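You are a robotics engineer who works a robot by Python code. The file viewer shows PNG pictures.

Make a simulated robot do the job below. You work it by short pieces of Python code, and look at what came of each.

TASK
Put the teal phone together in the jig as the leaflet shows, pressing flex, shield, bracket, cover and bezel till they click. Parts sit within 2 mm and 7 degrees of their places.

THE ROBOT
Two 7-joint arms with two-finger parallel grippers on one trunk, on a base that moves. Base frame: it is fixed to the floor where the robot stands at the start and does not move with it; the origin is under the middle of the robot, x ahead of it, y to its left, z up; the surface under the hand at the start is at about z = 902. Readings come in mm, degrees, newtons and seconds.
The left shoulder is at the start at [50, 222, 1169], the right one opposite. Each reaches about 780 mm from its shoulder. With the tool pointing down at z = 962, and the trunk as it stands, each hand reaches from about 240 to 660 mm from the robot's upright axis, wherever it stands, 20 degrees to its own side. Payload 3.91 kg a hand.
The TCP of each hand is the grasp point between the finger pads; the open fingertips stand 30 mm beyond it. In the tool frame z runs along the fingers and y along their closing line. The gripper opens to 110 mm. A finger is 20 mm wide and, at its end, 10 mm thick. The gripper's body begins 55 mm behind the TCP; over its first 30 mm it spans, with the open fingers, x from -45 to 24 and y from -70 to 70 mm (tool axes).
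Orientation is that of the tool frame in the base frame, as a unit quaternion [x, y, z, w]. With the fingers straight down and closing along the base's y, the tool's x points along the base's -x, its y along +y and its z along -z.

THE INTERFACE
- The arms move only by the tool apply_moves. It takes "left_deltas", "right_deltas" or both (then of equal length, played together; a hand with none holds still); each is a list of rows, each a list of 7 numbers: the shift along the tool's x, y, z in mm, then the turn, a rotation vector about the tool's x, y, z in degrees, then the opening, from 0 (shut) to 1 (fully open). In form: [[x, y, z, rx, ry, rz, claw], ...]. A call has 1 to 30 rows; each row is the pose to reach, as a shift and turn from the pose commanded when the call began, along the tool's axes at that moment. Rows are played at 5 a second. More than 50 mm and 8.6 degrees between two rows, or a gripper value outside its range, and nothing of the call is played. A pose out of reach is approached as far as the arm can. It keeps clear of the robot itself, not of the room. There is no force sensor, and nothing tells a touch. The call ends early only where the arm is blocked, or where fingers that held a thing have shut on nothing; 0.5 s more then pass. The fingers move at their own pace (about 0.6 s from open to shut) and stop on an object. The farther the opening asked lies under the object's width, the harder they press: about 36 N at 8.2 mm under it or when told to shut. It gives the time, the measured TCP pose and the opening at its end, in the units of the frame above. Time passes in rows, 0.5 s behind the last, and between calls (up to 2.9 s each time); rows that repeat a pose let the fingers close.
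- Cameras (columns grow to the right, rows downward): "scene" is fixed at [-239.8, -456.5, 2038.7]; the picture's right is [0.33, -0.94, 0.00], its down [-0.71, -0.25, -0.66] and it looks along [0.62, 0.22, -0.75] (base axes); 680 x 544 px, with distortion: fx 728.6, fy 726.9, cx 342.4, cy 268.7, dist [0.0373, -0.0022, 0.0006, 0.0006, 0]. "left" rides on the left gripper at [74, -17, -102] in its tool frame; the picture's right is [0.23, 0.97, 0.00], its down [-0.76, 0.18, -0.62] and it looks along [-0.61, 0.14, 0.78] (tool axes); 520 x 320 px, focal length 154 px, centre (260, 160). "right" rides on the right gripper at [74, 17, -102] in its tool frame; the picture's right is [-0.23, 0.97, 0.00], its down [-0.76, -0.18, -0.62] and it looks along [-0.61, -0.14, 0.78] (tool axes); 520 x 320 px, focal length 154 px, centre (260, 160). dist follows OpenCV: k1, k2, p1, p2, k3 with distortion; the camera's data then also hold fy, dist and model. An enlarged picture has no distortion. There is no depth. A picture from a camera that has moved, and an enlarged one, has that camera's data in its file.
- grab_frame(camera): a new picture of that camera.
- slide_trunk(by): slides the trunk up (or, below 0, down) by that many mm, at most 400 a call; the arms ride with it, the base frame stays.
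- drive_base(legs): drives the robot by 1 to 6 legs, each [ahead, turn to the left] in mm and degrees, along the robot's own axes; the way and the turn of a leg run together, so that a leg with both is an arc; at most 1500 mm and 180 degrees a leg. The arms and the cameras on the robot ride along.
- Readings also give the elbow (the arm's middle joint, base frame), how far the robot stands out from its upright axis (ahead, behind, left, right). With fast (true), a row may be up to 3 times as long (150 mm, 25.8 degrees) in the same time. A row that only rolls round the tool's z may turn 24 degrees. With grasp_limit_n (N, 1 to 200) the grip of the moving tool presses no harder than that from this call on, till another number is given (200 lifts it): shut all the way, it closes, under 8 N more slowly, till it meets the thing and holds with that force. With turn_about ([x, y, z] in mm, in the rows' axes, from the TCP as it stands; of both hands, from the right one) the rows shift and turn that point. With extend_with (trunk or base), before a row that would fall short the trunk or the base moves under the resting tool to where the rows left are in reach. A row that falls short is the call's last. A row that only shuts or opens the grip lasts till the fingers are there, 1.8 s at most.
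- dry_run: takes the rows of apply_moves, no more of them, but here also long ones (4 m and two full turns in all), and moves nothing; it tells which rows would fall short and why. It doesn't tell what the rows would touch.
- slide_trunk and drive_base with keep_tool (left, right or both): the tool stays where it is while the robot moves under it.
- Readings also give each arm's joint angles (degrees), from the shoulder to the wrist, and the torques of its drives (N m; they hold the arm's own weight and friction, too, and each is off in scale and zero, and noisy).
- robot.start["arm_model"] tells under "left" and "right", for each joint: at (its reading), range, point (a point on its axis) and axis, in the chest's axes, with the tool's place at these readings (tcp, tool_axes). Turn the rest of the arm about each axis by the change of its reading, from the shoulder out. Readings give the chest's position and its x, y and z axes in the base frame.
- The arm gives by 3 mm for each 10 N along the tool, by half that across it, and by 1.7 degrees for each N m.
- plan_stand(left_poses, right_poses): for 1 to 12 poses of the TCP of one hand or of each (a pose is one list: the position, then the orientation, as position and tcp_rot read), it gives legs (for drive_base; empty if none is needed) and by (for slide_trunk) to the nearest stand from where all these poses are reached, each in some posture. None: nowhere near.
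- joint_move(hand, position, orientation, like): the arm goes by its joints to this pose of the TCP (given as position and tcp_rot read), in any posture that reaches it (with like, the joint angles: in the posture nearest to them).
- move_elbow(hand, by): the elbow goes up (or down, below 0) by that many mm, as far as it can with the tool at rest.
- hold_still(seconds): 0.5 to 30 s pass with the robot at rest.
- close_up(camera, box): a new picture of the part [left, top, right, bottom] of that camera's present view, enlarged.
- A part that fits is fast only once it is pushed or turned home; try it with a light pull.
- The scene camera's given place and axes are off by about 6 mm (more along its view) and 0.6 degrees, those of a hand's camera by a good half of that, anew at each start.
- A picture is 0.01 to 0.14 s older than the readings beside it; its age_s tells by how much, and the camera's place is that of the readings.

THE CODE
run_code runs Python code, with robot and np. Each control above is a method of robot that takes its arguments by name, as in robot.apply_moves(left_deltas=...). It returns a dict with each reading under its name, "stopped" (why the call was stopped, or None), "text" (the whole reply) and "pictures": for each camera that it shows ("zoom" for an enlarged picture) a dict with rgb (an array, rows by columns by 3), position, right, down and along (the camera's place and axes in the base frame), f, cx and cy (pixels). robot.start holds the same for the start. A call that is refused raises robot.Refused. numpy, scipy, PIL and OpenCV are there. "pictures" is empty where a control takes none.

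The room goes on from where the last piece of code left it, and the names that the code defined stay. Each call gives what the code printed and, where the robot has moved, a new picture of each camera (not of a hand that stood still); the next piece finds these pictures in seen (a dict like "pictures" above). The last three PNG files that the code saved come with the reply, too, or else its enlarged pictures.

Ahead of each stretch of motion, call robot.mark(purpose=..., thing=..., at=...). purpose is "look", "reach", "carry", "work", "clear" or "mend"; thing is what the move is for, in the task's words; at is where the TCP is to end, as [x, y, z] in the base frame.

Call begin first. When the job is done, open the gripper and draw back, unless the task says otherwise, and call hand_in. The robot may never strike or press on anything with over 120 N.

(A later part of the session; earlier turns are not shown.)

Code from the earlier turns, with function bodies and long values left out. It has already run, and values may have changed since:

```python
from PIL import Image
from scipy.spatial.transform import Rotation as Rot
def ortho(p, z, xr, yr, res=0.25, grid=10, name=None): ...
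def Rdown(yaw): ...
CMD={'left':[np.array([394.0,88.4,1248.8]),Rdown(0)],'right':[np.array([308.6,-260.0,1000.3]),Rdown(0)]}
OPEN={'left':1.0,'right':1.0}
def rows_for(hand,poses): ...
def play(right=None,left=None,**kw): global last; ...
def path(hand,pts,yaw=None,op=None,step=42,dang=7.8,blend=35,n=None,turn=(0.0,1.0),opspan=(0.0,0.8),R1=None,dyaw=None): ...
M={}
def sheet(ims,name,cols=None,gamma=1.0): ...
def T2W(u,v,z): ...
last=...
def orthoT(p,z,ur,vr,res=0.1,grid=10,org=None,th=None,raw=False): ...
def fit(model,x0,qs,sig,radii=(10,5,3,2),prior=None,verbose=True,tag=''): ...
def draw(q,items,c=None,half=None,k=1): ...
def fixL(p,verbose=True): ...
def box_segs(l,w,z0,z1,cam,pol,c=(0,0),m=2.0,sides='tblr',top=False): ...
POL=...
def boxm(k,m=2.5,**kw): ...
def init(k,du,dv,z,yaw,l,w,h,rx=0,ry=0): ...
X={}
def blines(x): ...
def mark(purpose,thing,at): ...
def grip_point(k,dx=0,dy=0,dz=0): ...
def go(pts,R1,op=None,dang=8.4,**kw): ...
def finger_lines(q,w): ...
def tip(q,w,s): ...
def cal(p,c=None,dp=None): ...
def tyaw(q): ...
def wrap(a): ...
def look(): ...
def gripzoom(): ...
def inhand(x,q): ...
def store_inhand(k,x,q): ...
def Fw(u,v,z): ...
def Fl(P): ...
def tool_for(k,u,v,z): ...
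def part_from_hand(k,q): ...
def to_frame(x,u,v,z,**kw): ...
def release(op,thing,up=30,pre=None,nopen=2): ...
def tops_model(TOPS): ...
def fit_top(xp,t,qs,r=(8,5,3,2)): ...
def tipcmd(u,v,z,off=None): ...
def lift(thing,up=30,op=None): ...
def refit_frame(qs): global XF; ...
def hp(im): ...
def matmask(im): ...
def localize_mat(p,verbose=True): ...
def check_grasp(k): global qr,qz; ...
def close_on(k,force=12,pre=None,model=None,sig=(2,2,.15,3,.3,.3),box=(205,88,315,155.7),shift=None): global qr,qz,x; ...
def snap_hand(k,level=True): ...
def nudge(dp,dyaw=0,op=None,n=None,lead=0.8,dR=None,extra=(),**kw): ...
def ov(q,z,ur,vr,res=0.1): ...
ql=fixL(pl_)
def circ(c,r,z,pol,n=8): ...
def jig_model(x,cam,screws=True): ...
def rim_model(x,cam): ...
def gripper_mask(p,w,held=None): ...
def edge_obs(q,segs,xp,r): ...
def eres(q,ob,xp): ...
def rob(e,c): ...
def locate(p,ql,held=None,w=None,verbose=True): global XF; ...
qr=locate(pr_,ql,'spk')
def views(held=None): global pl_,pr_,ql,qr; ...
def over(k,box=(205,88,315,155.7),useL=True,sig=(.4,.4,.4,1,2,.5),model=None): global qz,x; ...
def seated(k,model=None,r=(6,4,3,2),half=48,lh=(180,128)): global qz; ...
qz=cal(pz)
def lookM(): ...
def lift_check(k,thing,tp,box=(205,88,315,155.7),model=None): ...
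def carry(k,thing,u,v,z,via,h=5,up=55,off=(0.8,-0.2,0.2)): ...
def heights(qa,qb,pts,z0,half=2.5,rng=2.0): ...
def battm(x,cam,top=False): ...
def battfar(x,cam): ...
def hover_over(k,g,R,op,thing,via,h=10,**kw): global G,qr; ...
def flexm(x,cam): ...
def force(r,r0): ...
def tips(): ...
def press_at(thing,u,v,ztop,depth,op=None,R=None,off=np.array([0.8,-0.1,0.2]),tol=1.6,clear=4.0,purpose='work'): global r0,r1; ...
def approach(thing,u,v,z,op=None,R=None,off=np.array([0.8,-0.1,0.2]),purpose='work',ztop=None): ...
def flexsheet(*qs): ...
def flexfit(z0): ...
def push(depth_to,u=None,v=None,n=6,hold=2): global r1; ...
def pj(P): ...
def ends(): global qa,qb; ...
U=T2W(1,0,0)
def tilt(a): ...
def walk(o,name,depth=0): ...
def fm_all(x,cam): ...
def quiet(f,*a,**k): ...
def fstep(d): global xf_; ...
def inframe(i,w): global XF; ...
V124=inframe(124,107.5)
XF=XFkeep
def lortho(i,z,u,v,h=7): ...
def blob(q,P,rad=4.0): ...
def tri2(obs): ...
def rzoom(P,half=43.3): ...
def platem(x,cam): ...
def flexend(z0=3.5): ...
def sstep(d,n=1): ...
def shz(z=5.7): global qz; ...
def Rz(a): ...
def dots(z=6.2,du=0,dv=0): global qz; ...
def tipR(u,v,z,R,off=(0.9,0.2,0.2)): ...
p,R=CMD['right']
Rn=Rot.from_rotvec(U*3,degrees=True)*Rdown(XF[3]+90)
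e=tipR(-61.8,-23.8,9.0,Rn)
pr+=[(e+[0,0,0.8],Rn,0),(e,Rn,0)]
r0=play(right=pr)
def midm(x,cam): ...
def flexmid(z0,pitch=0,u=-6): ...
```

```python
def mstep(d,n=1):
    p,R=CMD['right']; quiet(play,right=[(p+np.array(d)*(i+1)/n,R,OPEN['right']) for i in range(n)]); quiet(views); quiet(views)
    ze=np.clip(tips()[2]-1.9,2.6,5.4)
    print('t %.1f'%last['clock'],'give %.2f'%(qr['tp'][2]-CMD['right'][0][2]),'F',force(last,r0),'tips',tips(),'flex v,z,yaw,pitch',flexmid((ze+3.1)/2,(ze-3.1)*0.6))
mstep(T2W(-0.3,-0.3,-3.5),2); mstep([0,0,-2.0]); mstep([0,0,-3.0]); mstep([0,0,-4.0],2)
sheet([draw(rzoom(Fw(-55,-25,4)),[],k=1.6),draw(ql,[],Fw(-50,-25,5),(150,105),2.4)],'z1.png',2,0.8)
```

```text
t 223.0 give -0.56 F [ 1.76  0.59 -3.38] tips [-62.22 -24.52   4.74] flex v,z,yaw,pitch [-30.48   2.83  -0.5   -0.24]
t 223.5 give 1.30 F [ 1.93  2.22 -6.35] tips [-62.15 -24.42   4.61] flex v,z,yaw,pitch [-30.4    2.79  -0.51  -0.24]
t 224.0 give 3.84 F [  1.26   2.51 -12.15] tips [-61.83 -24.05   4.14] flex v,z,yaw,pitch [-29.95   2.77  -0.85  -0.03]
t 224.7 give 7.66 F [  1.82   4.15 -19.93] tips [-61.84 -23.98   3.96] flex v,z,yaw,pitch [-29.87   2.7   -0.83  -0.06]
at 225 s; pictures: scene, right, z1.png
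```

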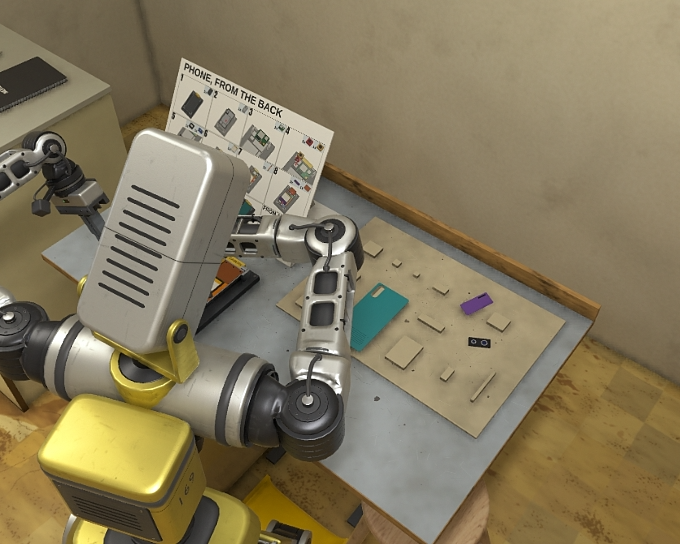

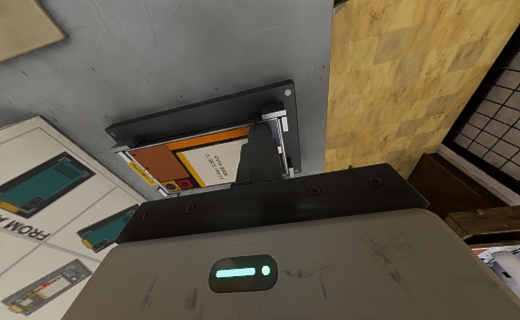

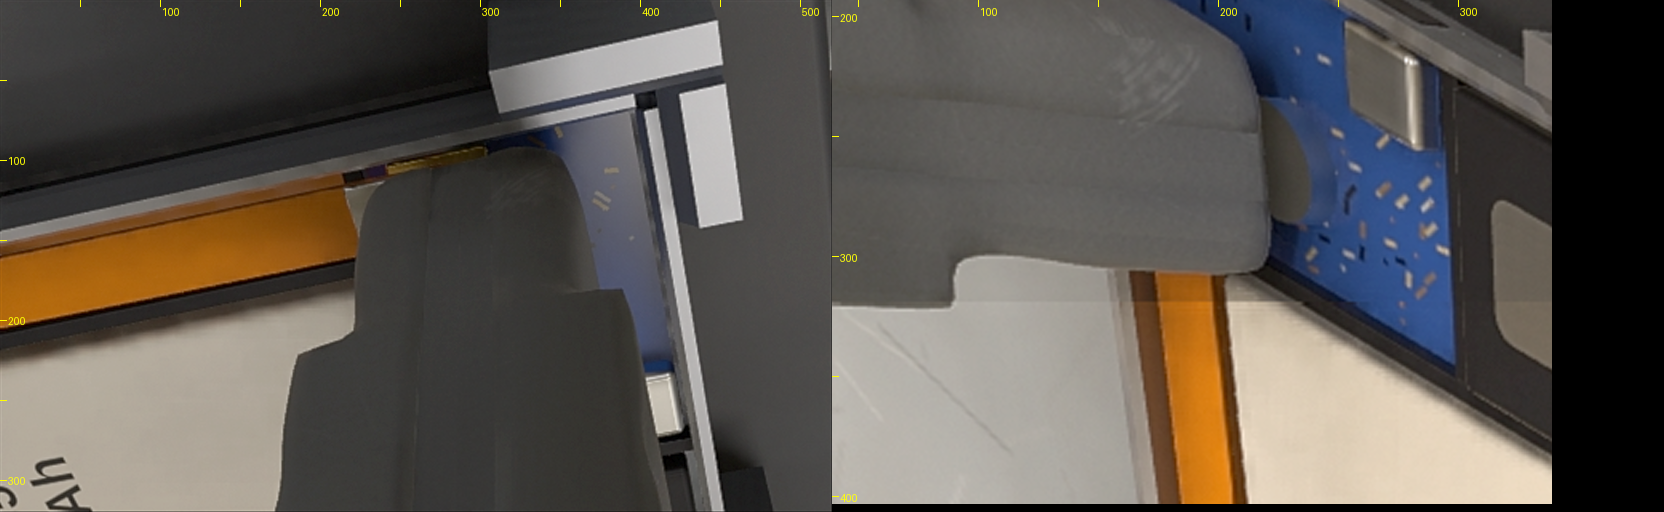

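```python
im=Image.fromarray(M['r3']['rgb'])
a=np.array(im.crop((2890,900,3070,1080)).resize((720,720),Image.LANCZOS).rotate(180)); b=np.array(im.crop((2920,660,3120,860)).resize((720,720),Image.LANCZOS).rotate(180))
sheet([a,b],'z1.png',2,0.8)
rows=[np.rot90(ortho(q,25.9,(-64,52),(-38,-23),0.08,0)) for q in V124]
for kq in ('r81','r82'):
    rows.append(np.rot90(orthoT(cal(M[kq]),916.1,(-58,58),(-7.5,7.5),0.08,0,X['flex'],X['flex'][3],raw=True)))
sheet(rows,'z2.png',1,0.8)
```

```text
at 225 s; pictures: z1.png, z2.png
```

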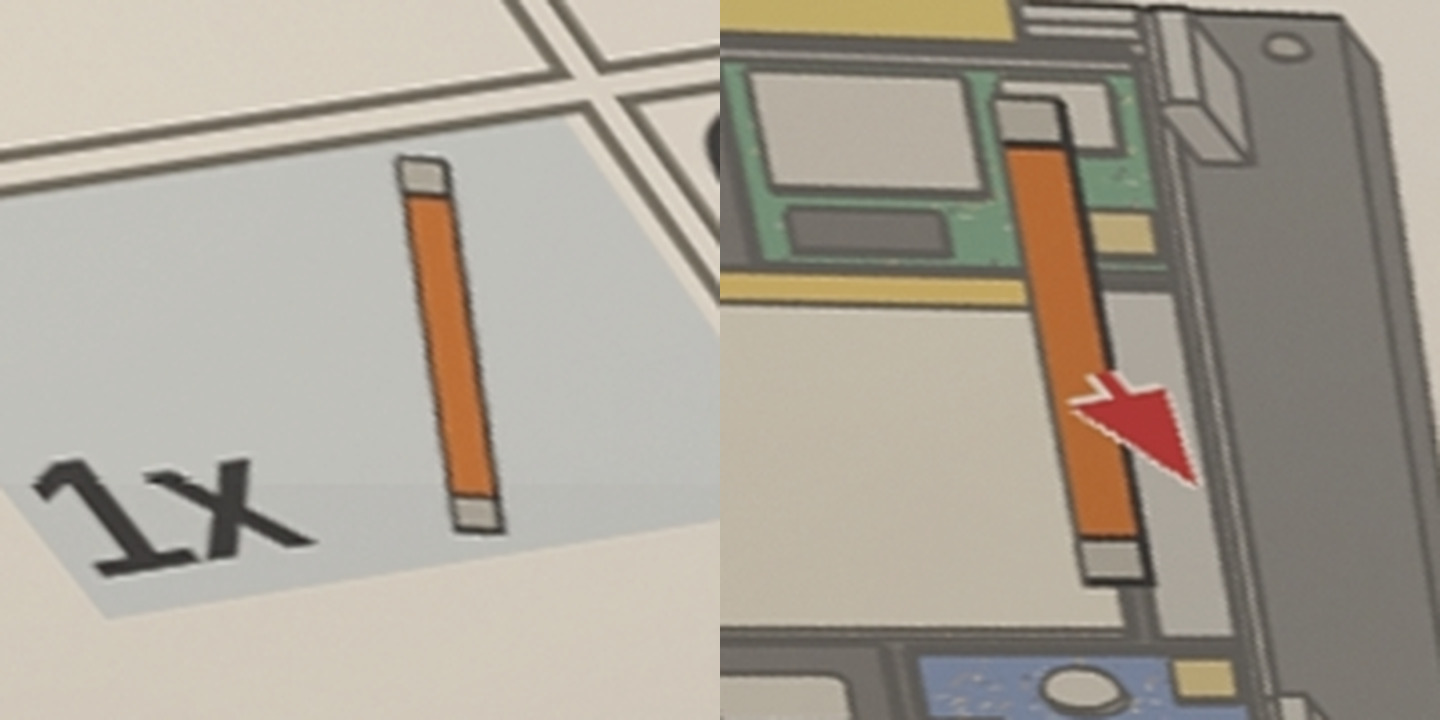

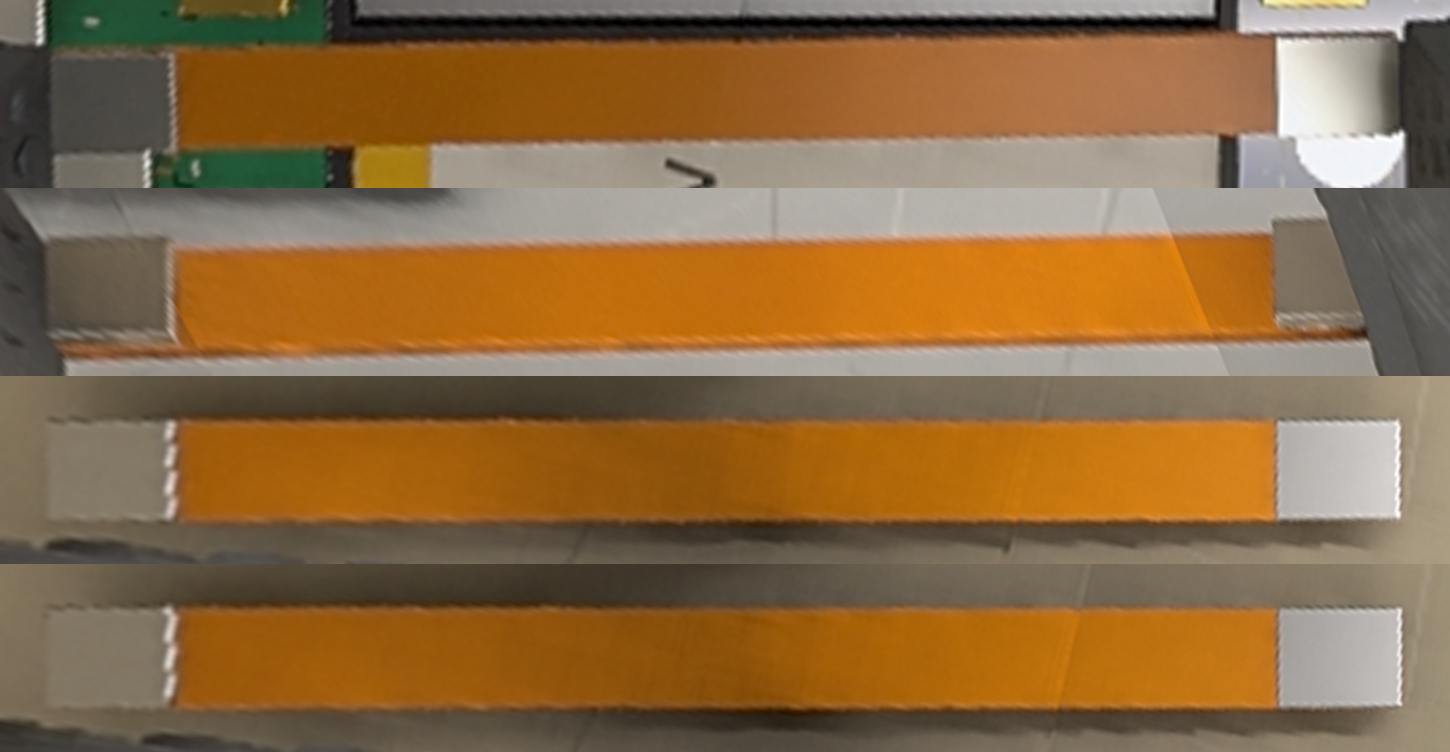

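```python
p,R=CMD['right']; a_=p+T2W(0,-0.3,7.8); b_=a_+T2W(-3.3,0,0); mark('mend','flex',b_)
play(right=[(p+[0,0,4],R,0),(a_,R,0),(a_+T2W(-1.1,0,0),R,0),(a_+T2W(-2.2,0,0),R,0),(b_,R,0),(b_+[0,0,-2],R,0),(b_+[0,0,-4.5],R,0),(b_+[0,0,-4.5],R,0),(b_+[0,0,-1],R,0),(b_+[0,0,3],R,0),(b_+[0,0,6],R,0)])
views(); views(); print(tips(),flexmid(3.4,0.6,-9))
sheet([draw(rzoom(Fw(-55,-25,4)),[],k=1.6),draw(ql,[],Fw(-10,-25,5),(190,290),0.9)],'z1.png',2,0.8)
```

```text
right t 227.5 pos [487.5 123.4 968.2] cmd [486.84 123.76 968.26] yaw 71.10 (cmd 70.70) tilt [0.99 2.96] w 0.0 stop None
   q [96.0, -7.1, -97.6, 90.6, 94.5, -79.0, 28.6] tau [10.88, 0.49, 5.82, -0.51, 0.07, -0.07, -0.03] elb [512.1, -170.5, 1198.5]
located [(100, 0.17), (49, 0.14), (89, 0.21), (6, 0.04)] tool [487.54 123.29 967.61] yaw 70.99 - cmd [ 0.71 -0.47 -0.65] frame in jig [-0.56  0.42] -0.03
located [(100, 0.16), (46, 0.15), (91, 0.19), (8, 0.05)] tool [487.54 123.29 967.62] yaw 70.99 - cmd [ 0.7  -0.47 -0.64] frame in jig [-0.56  0.44] -0.03
[-65.32 -25.13   9.46] [-30.35   4.24  -0.72   1.59]
at 227 s; pictures: scene, right, z1.png
```

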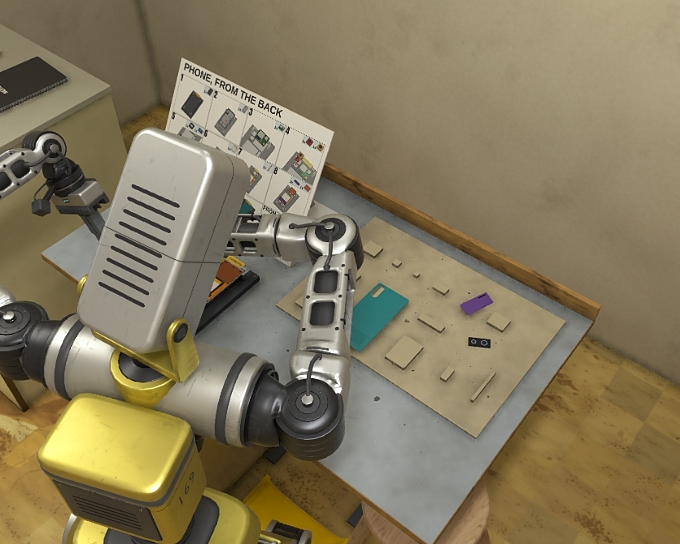

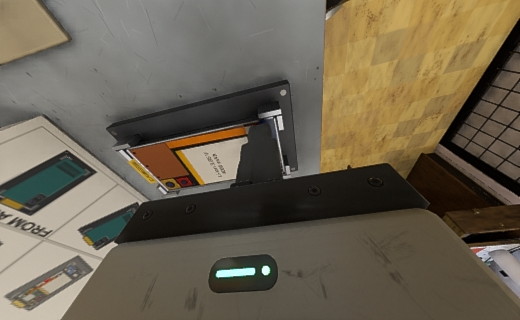

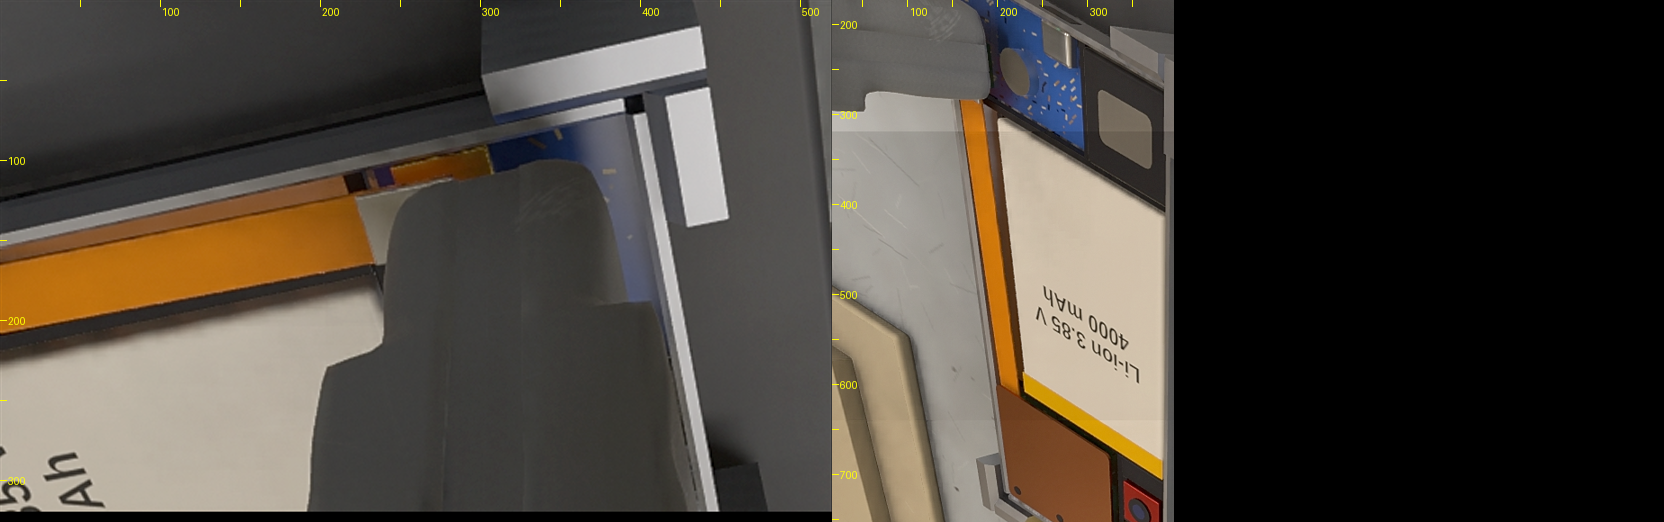

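```python
print('flex end',flexend(5.1))
p,R=CMD['right']; Rn=Rot.from_rotvec(U*23,degrees=True)*Rdown(XF[3]+90)
CORN=np.array([9.3,35,30.2])
if (Rn.apply(CORN)@U)>0: CORN[1]*=-1
def corner(): return Fl(qr['tp']+qr['Rt']@(CORN*[1,last['right_gripper_width']/70,1]))
ec=Fw(29.3,-30.5,3.3)-Rn.apply(CORN)-np.array([0.9,0,0]); mark('work','flex',ec)
pr=path('right',[p+[0,0,22],ec+[0,0,27]],R1=Rn,op=70,step=28,blend=15,dang=6,opspan=(0.2,0.9)); pr+=[(ec+[0,0,27],Rn,70/110)]
print(len(pr),robot.dry_run(right_deltas=rows_for('right',pr+[(ec+[0,0,-18],Rn,70/110)]))['text'][:200])
r0=play(right=pr); views(); views(); print(corner(),flexmid(4.1,1.5))
sheet([qr['rgb'][::2,::2],draw(ql,[],Fw(40,-25,15),(250,160),1)],'z1.png',2,0.8)
```

```text
flex end [-55.67 -30.36   5.  ]
9 every row is in reach
right t 229.6 pos [607.5  75.5 988.6] cmd [606.67  73.86 989.93] yaw 70.90 (cmd 70.74) tilt [ 7.28 20.77] w 70.2 stop None
   q [92.4, 13.2, -93.9, 92.0, 87.9, -64.3, 11.2] tau [12.9, -0.31, 5.95, 0.28, -0.13, 0.3, 0.08] elb [517.5, -274.5, 1180.2]
located [(117, 0.12), (84, 0.18), (90, 0.26), (10, 0.11)] tool [607.61  74.52 988.69] yaw 70.96 - cmd [ 0.94  0.66 -1.24] frame in jig [-0.49  0.41] -0.04
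located [(116, 0.12), (85, 0.17), (90, 0.27), (8, 0.12)] tool [607.6   74.52 988.7 ] yaw 70.96 - cmd [ 0.93  0.66 -1.23] frame in jig [-0.48  0.4 ] -0.05
[ 28.96 -30.14  29.02] [-30.49   4.07  -0.4    1.34]
at 230 s; pictures: scene, right, z1.png
```

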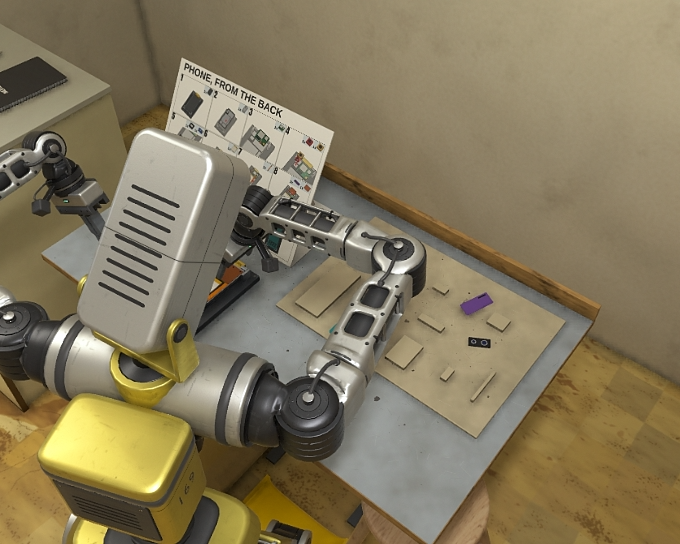

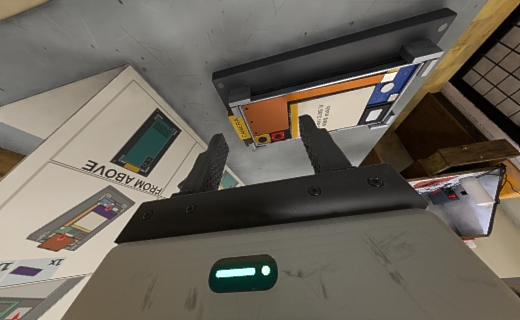

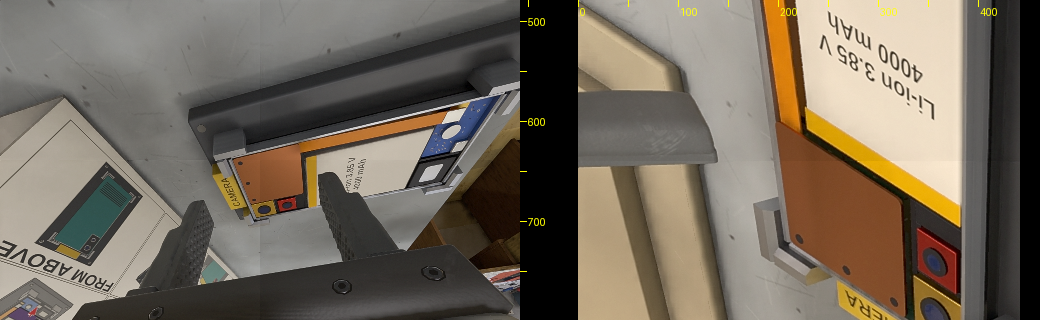

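```python
o=OPEN['right']
play(right=[(ec+[0,0,dz],Rn,o) for dz in (14,-10,-16,-8,2,8)]); views(); views(); print(corner(),flexmid(3.5,0.7),flexend(4.0))
sheet([draw(rzoom(Fw(25,-28,4)),[],k=1.4),draw(ql,[],Fw(-10,-25,5),(190,290),0.9)],'z1.png',2,0.8)
```

```text
right t 231.2 pos [607.1  73.7 969.7] cmd [606.67  73.86 970.93] yaw 70.73 (cmd 70.74) tilt [ 7.39 21.21] w 70.2 stop None
   q [91.1, 13.3, -95.7, 92.1, 86.4, -61.9, 11.6] tau [12.82, 0.61, 5.97, 0.33, -0.18, 0.32, 0.08] elb [517.5, -277.6, 1173.6]
located [(96, 0.15), (86, 0.1), (88, 0.15), (10, 0.13)] tool [607.37  74.3  968.99] yaw 70.85 - cmd [ 0.7   0.44 -1.94] frame in jig [-0.5  0.4] -0.01
located [(97, 0.15), (85, 0.11), (87, 0.16), (10, 0.14)] tool [607.37  74.3  968.99] yaw 70.85 - cmd [ 0.7   0.44 -1.94] frame in jig [-0.5  0.4] -0.01
[ 28.73 -30.2    9.42] [-30.92   3.74   0.11   0.11] [-55.55 -31.06   3.86]
at 231 s; pictures: scene, right, z1.png
```

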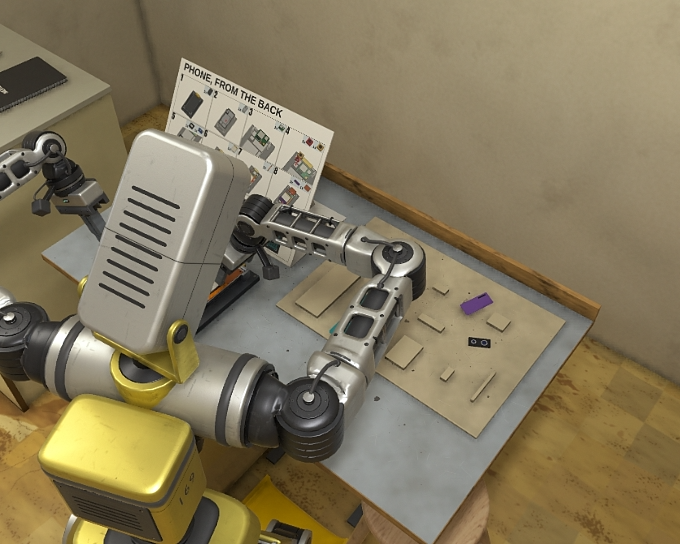

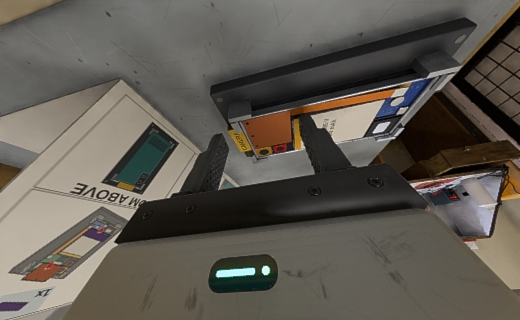

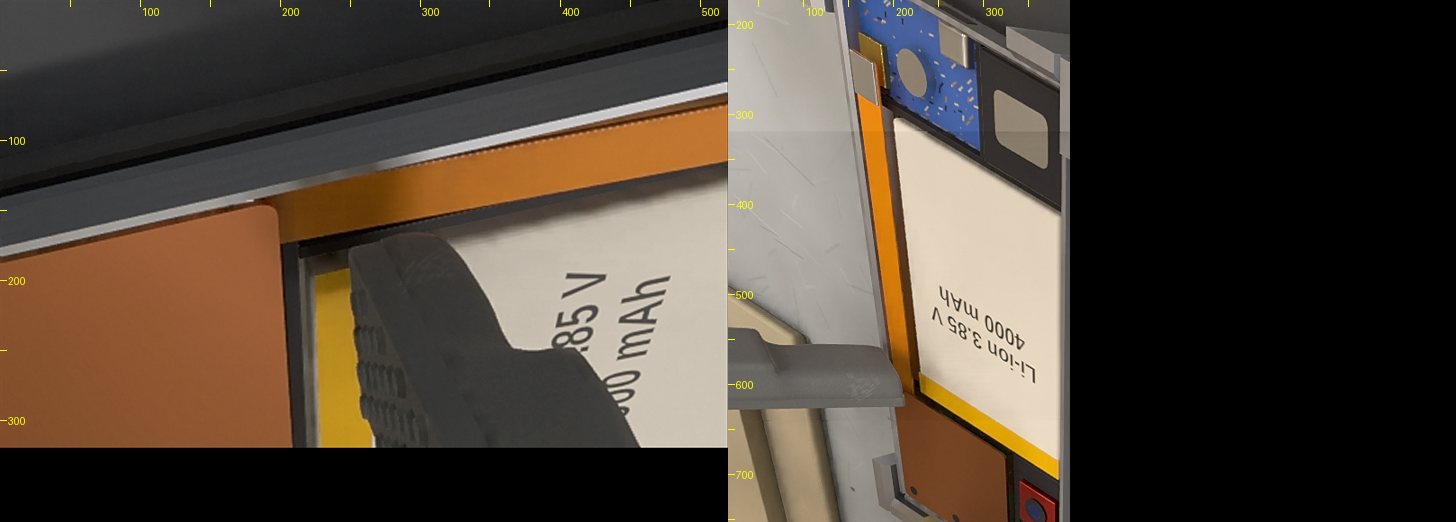

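```python
dots(5.3)
li=[k for k in M if k[0]=='l' and k[1:].isdigit()]
qs=[fixL(M[k],False) for k in ('l111','l105',li[-3],li[-1])]
sheet([draw(q,[],Fw(-52,-29,4),(45,80),4) for q in qs]+[draw(q,[],Fw(15,-29,4),(45,80),4)[:360] for q in qs],'z1.png',4,0.8)
print(flexend(5.1),flexend(2.8),flexmid(4.1,1.4),flexmid(2.9,0))
```

```text
dot [74.5   9.08  5.2 ] 0.01
dot [ 74.51 -10.88   5.23] 0.07
dot [ 74.49 -30.93   5.28] 0.07
[-56.21 -29.56   5.  ] [-55.54 -31.05   3.85] [-30.47   4.03  -1.52   1.21] [-30.92   3.74   0.11   0.11]
at 231 s; pictures: z1.png
```

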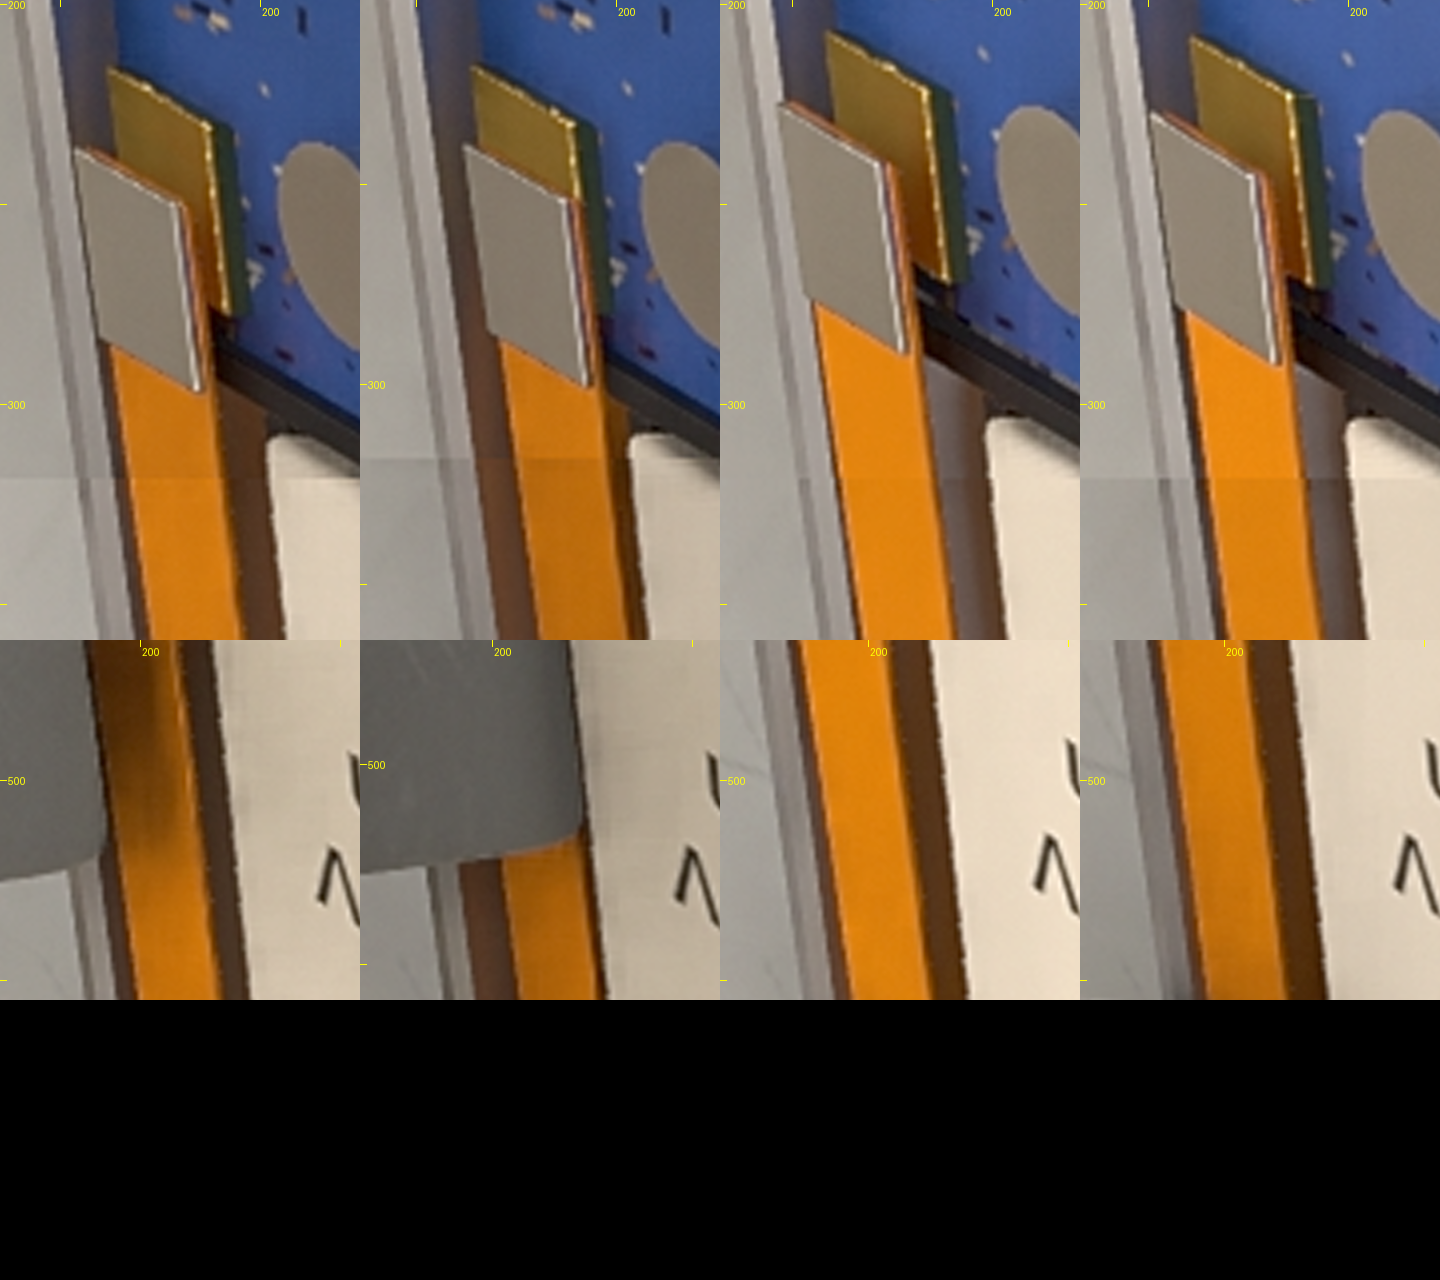

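```python
def farL():
    # offset of the far plate in the left picture, as a height (assuming v=-30)
    a=orthoT(ql,XF[2]+3.1,(-46,-36),(-46,-20),0.05,0,XF,XF[3],raw=True).astype(float); pr_=((a[...,0]-a[...,2])/(a.sum(2)+1)).mean(0); r_=a[...,0].mean(0)
    m=(pr_>0.35)&(r_>0.6*r_[pr_>0.35].max()); i=np.where(m)[0].max(); v=-20-(i+1)*0.05; c=Fl(ql['position']); return 2.5+(-34-v)*(c[2]-3)/(c[1]+34)
def lstep(d,n=1):
    p,R=CMD['right']; quiet(play,right=[(p+np.array(d)*(i+1)/n,R,OPEN['right']) for i in range(n)]); quiet(views); quiet(views)
    print('t %.1f'%last['clock'],'give %.2f'%(qr['tp'][2]-CMD['right'][0][2]),'F',force(last,r0),'corner',corner(),'far z %.2f'%farL()); return farL()
r0=last; print(farL()); mark('work','flex',ec)
lstep(T2W(0,-0.8,-7.0),3)
for i in range(7):
    if lstep([0,0,-1.2])<3: break
sheet([draw(rzoom(Fw(25,-28,4)),[],k=1.4),draw(ql,[],Fw(-10,-25,5),(190,290),0.9)],'z1.png',2,0.8)
```

```text
4.481823241768544
t 232.1 give -0.01 F [-0.11  0.52 -1.28] corner [ 28.95 -31.69   4.28] far z 4.51
t 232.5 give 0.57 F [ 0.1   0.12 -2.13] corner [ 28.92 -32.18   3.69] far z 2.94
at 233 s; pictures: scene, right, z1.png
```

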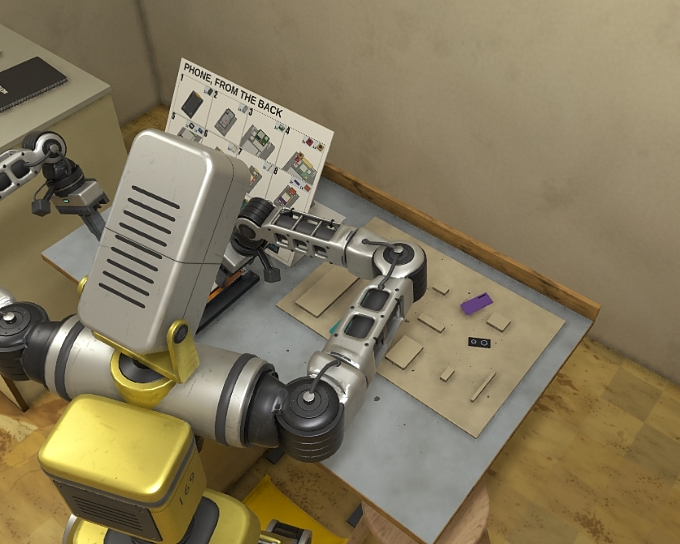

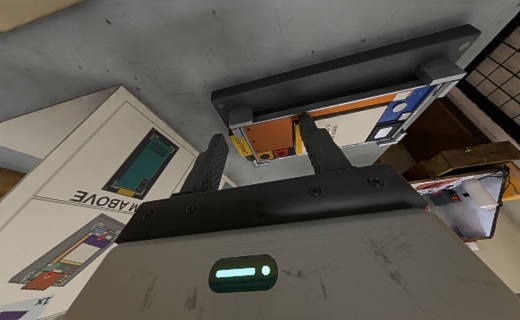

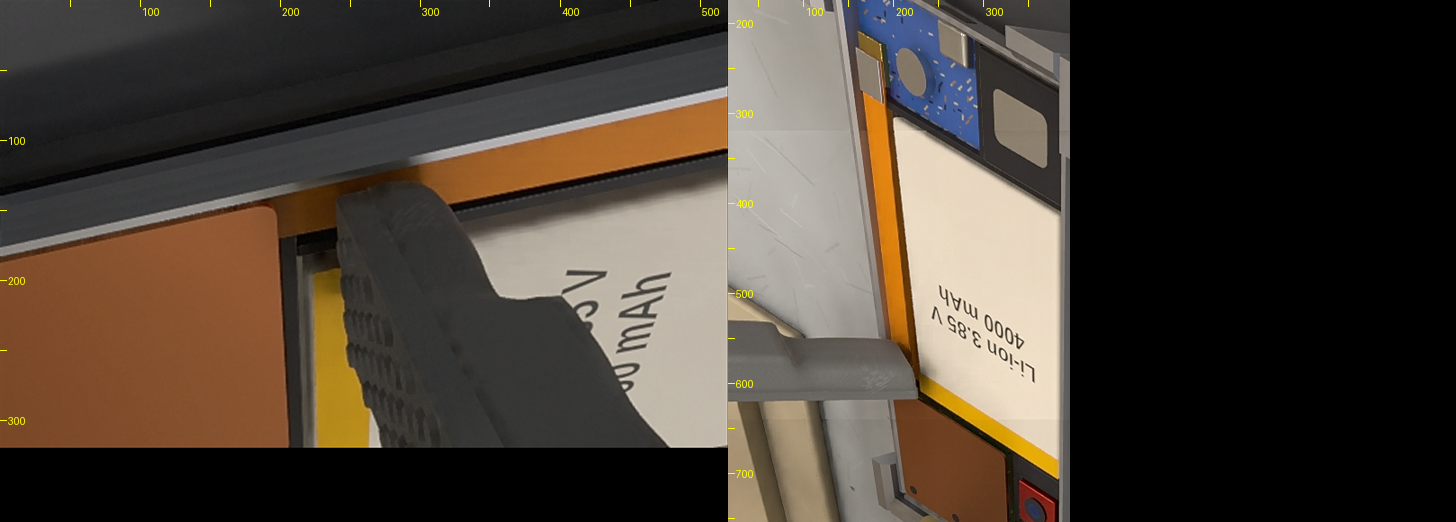

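```python
last=robot.hold_still(seconds=6); views(); print('give %.2f'%(qr['tp'][2]-CMD['right'][0][2]),'F',force(last,r0),'corner',corner(),'far z %.2f'%farL(),flexend(3.0),flexmid(3.1,0))
```

```text
located [(95, 0.1), (82, 0.16), (87, 0.21), (8, 0.07)] tool [606.7   72.26 963.03] yaw 70.81 - cmd [ 0.29 -0.84  0.3 ] frame in jig [-0.52  0.36] -0.02
give 0.30 F [ 0.39  1.64 -3.27] corner [ 28.79 -32.25   3.48] far z 3.01 [-56.18 -29.99   2.88] [-30.19   3.1   -0.38  -0.3 ]
at 239 s; pictures: scene, 2505_zoom.png, 2506_zoom.png, 2507_zoom.png
```

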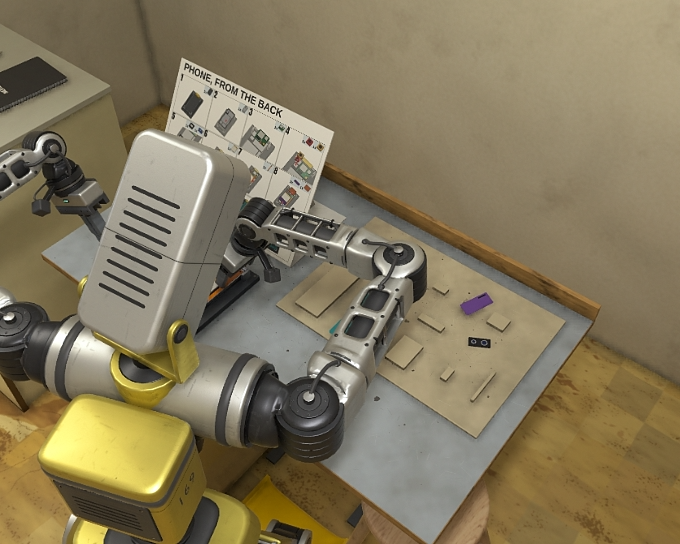

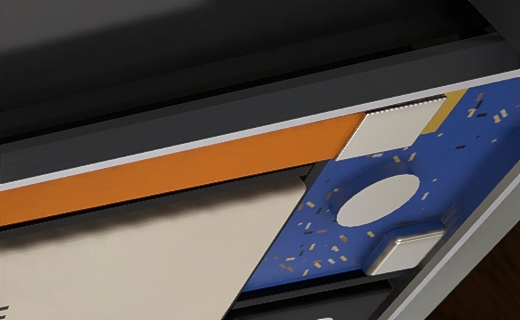

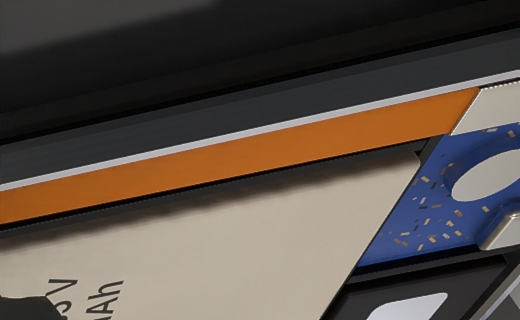

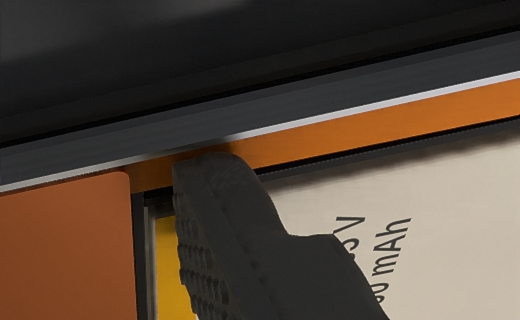

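```python
p,R=CMD['right']; CORN[1]=0.0; ec=Fw(-6.8,-30.3,3.3)-R.apply(CORN)-np.array([0.6,-0.2,0]); mark('work','flex',ec)
r0=play(right=[(p+[0,0,3],R,70/110),(p+[0,0,11],R,70/110),(p*0.7+ec*0.3+[0,0,14],R,35/110),(p*0.3+ec*0.7+[0,0,14],R,0),(ec+[0,0,11],R,0),(ec+[0,0,7],R,0),(ec+[0,0,4.5],R,0),(ec+[0,0,3.5],R,0)])
views(); views(); print(corner(),farL(),flexend(5.0))
sheet([draw(rzoom(Fw(-6,-28,4)),[],k=1.4),draw(ql,[],Fw(-10,-25,5),(190,290),0.9)],'z1.png',2,0.8)
```

```text
right t 240.4 pos [541.   97.2 967.5] cmd [539.93  97.62 966.43] yaw 70.75 (cmd 70.74) tilt [ 7.21 21.1 ] w 0.0 stop None
   q [92.9, 10.1, -97.5, 102.6, 81.1, -61.7, 27.1] tau [10.91, 0.66, 6.04, -0.09, -0.06, 0.38, -0.04] elb [518.1, -260.9, 1180.5]
located [(136, 0.09), (76, 0.13), (87, 0.23), (10, 0.1)] tool [540.91  97.06 966.32] yaw 70.77 - cmd [ 0.98 -0.56 -0.12] frame in jig [-0.56  0.39] -0.01
located [(136, 0.1), (78, 0.13), (88, 0.23), (10, 0.06)] tool [540.92  97.06 966.31] yaw 70.78 - cmd [ 0.98 -0.56 -0.12] frame in jig [-0.56  0.4 ] -0.01
[ -6.36 -30.59   6.68] 4.888797223611506 [-55.69 -30.17   4.95]
at 240 s; pictures: scene, right, z1.png
```

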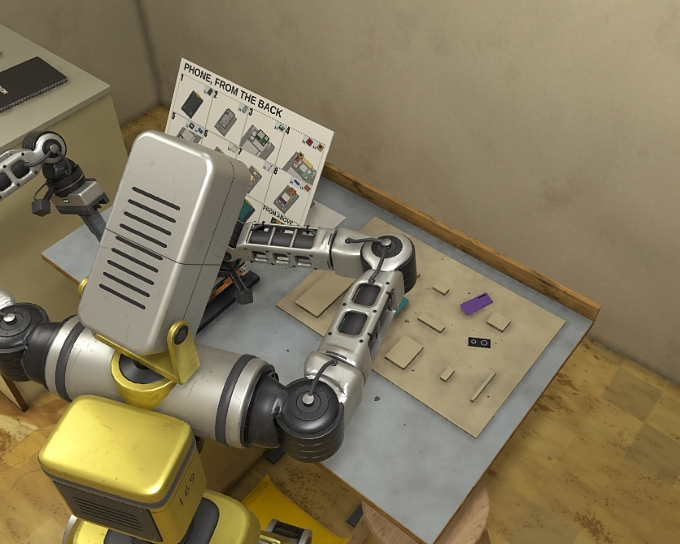

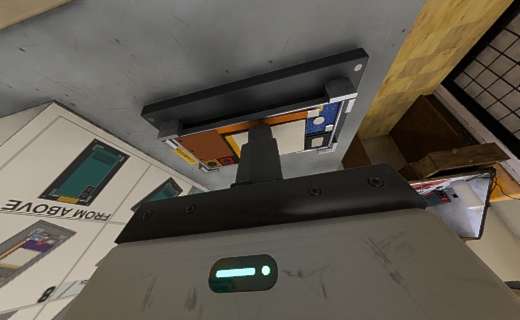

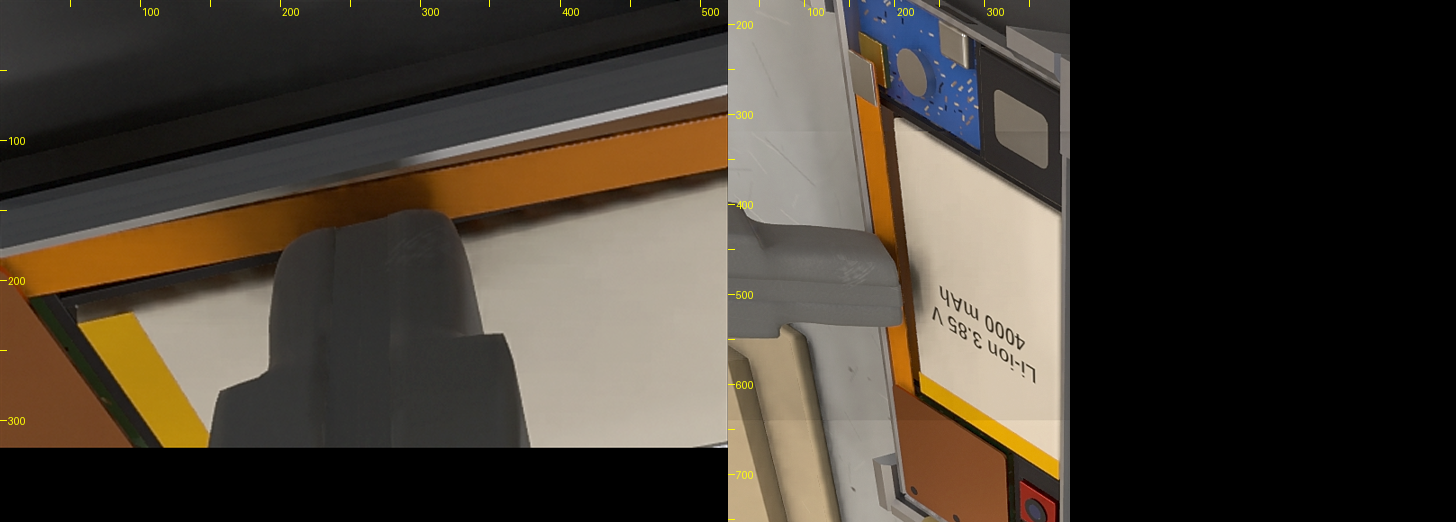

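```python
lstep([0,0,-2.6],2); lstep([0,0,-1.2]); lstep([0,0,-7],4); print(flexend(2.6),flexmid(2.7,0))
lstep([0,0,13],4); print(flexend(4.0),flexend(5.0))
sheet([draw(rzoom(Fw(-6,-28,4)),[],k=1.4),draw(ql,[],Fw(-10,-25,5),(190,290),0.9)],'z1.png',2,0.8)
```

```text
t 241.0 give 0.33 F [ 0.17  1.65 -0.8 ] corner [ -6.5  -30.21   4.53] far z 4.48
t 241.5 give 0.78 F [-0.74 -1.67 -0.66] corner [ -6.39 -30.17   3.78] far z 2.60
t 242.5 give 7.21 F [  0.1    1.24 -13.36] corner [ -6.22 -30.32   3.23] far z 2.64
[-55.8  -29.83   2.74] [-30.14   3.1   -0.8   -0.67]
t 243.8 give -1.12 F [-0.98 -1.11  1.86] corner [ -6.79 -29.97   7.87] far z 5.16
[-55.75 -30.74   4.9 ] [-55.7  -30.47   5.  ]
at 244 s; pictures: scene, z1.png
```

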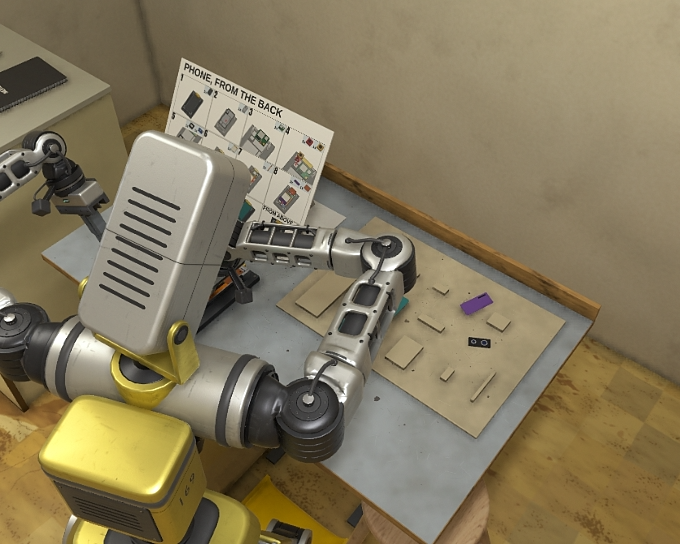

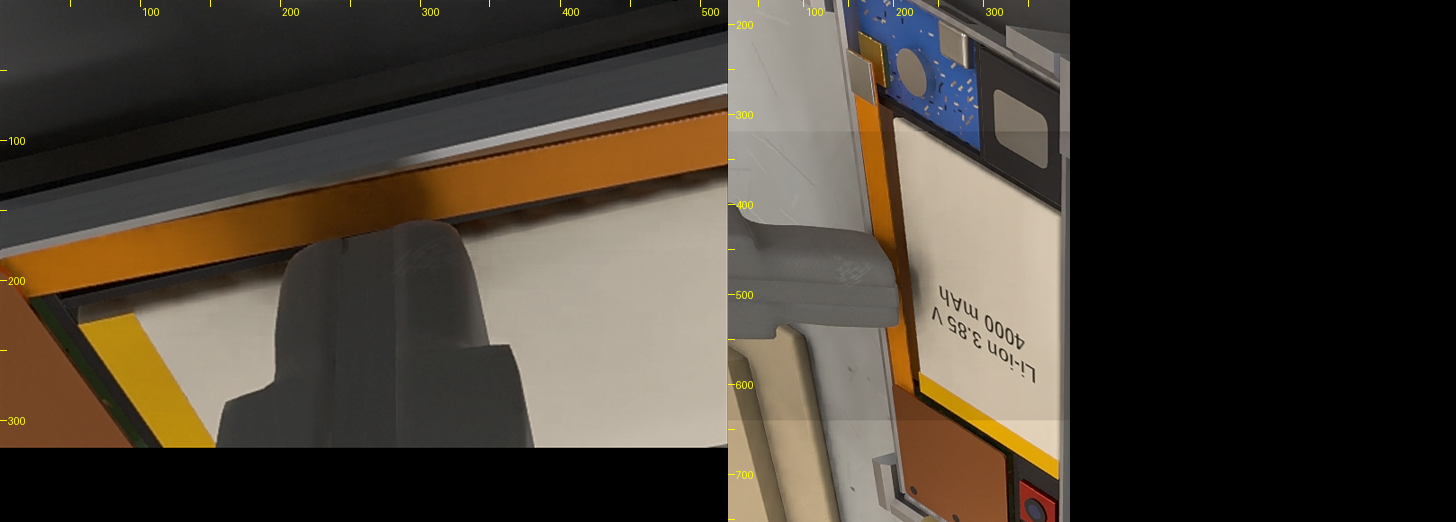

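```python
p,R=CMD['right']; Rn=Rdown(XF[3]-0.3); e=tipR(-48.5,-30.4,9.0,Rn,(0.9,0,0)); mark('mend','flex',e-[0,0,3])
pr=path('right',[p+[0,0,14],e+[0,0,13],e+[0,0,2.5]],R1=Rn,op=15,step=18,blend=10,dang=8.4,turn=(0.1,0.9),opspan=(0.15,0.6)); pr+=[(e+[0,0,0.8],Rn,pr[-1][2]),(e,Rn,pr[-1][2])]
print(len(pr),robot.dry_run(right_deltas=rows_for('right',pr))['text'][:200])
r0=play(right=pr); views(); views(); print(tips(),flexend(5.0))
def gsheet(u): sheet([draw(rzoom(Fw(u,-30,5)),[],k=1.5),draw(ql,[],Fw(u,-28,6),(100,80),3)],'z1.png',2,0.8)
gsheet(-52)
```

```text
19 every row is in reach
right t 247.6 pos [501.1 115.2 967.3] cmd [501.3  114.21 967.2 ] yaw -19.70 (cmd -19.54) tilt [ 0.21 -0.15] w 13.2 stop None
   q [94.0, -6.7, -96.0, 87.6, 94.1, -83.8, 115.9] tau [10.8, 0.49, 5.57, -0.22, -0.07, 0.06, -0.01] elb [512.0, -170.9, 1190.7]
located [(75, 0.23), (44, 0.05), (86, 0.2), (28, 0.04)] tool [502.77 113.8  967.38] yaw -19.62 - cmd [ 1.47 -0.41  0.18] frame in jig [-0.55  0.51] 0.01
located [(75, 0.23), (44, 0.05), (86, 0.2), (28, 0.04)] tool [502.77 113.8  967.38] yaw -19.62 - cmd [ 1.47 -0.41  0.18] frame in jig [-0.55  0.51] 0.01
[-47.7  -30.69   9.18] [-55.65 -30.52   4.84]
at 248 s; pictures: scene, right, z1.png
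```

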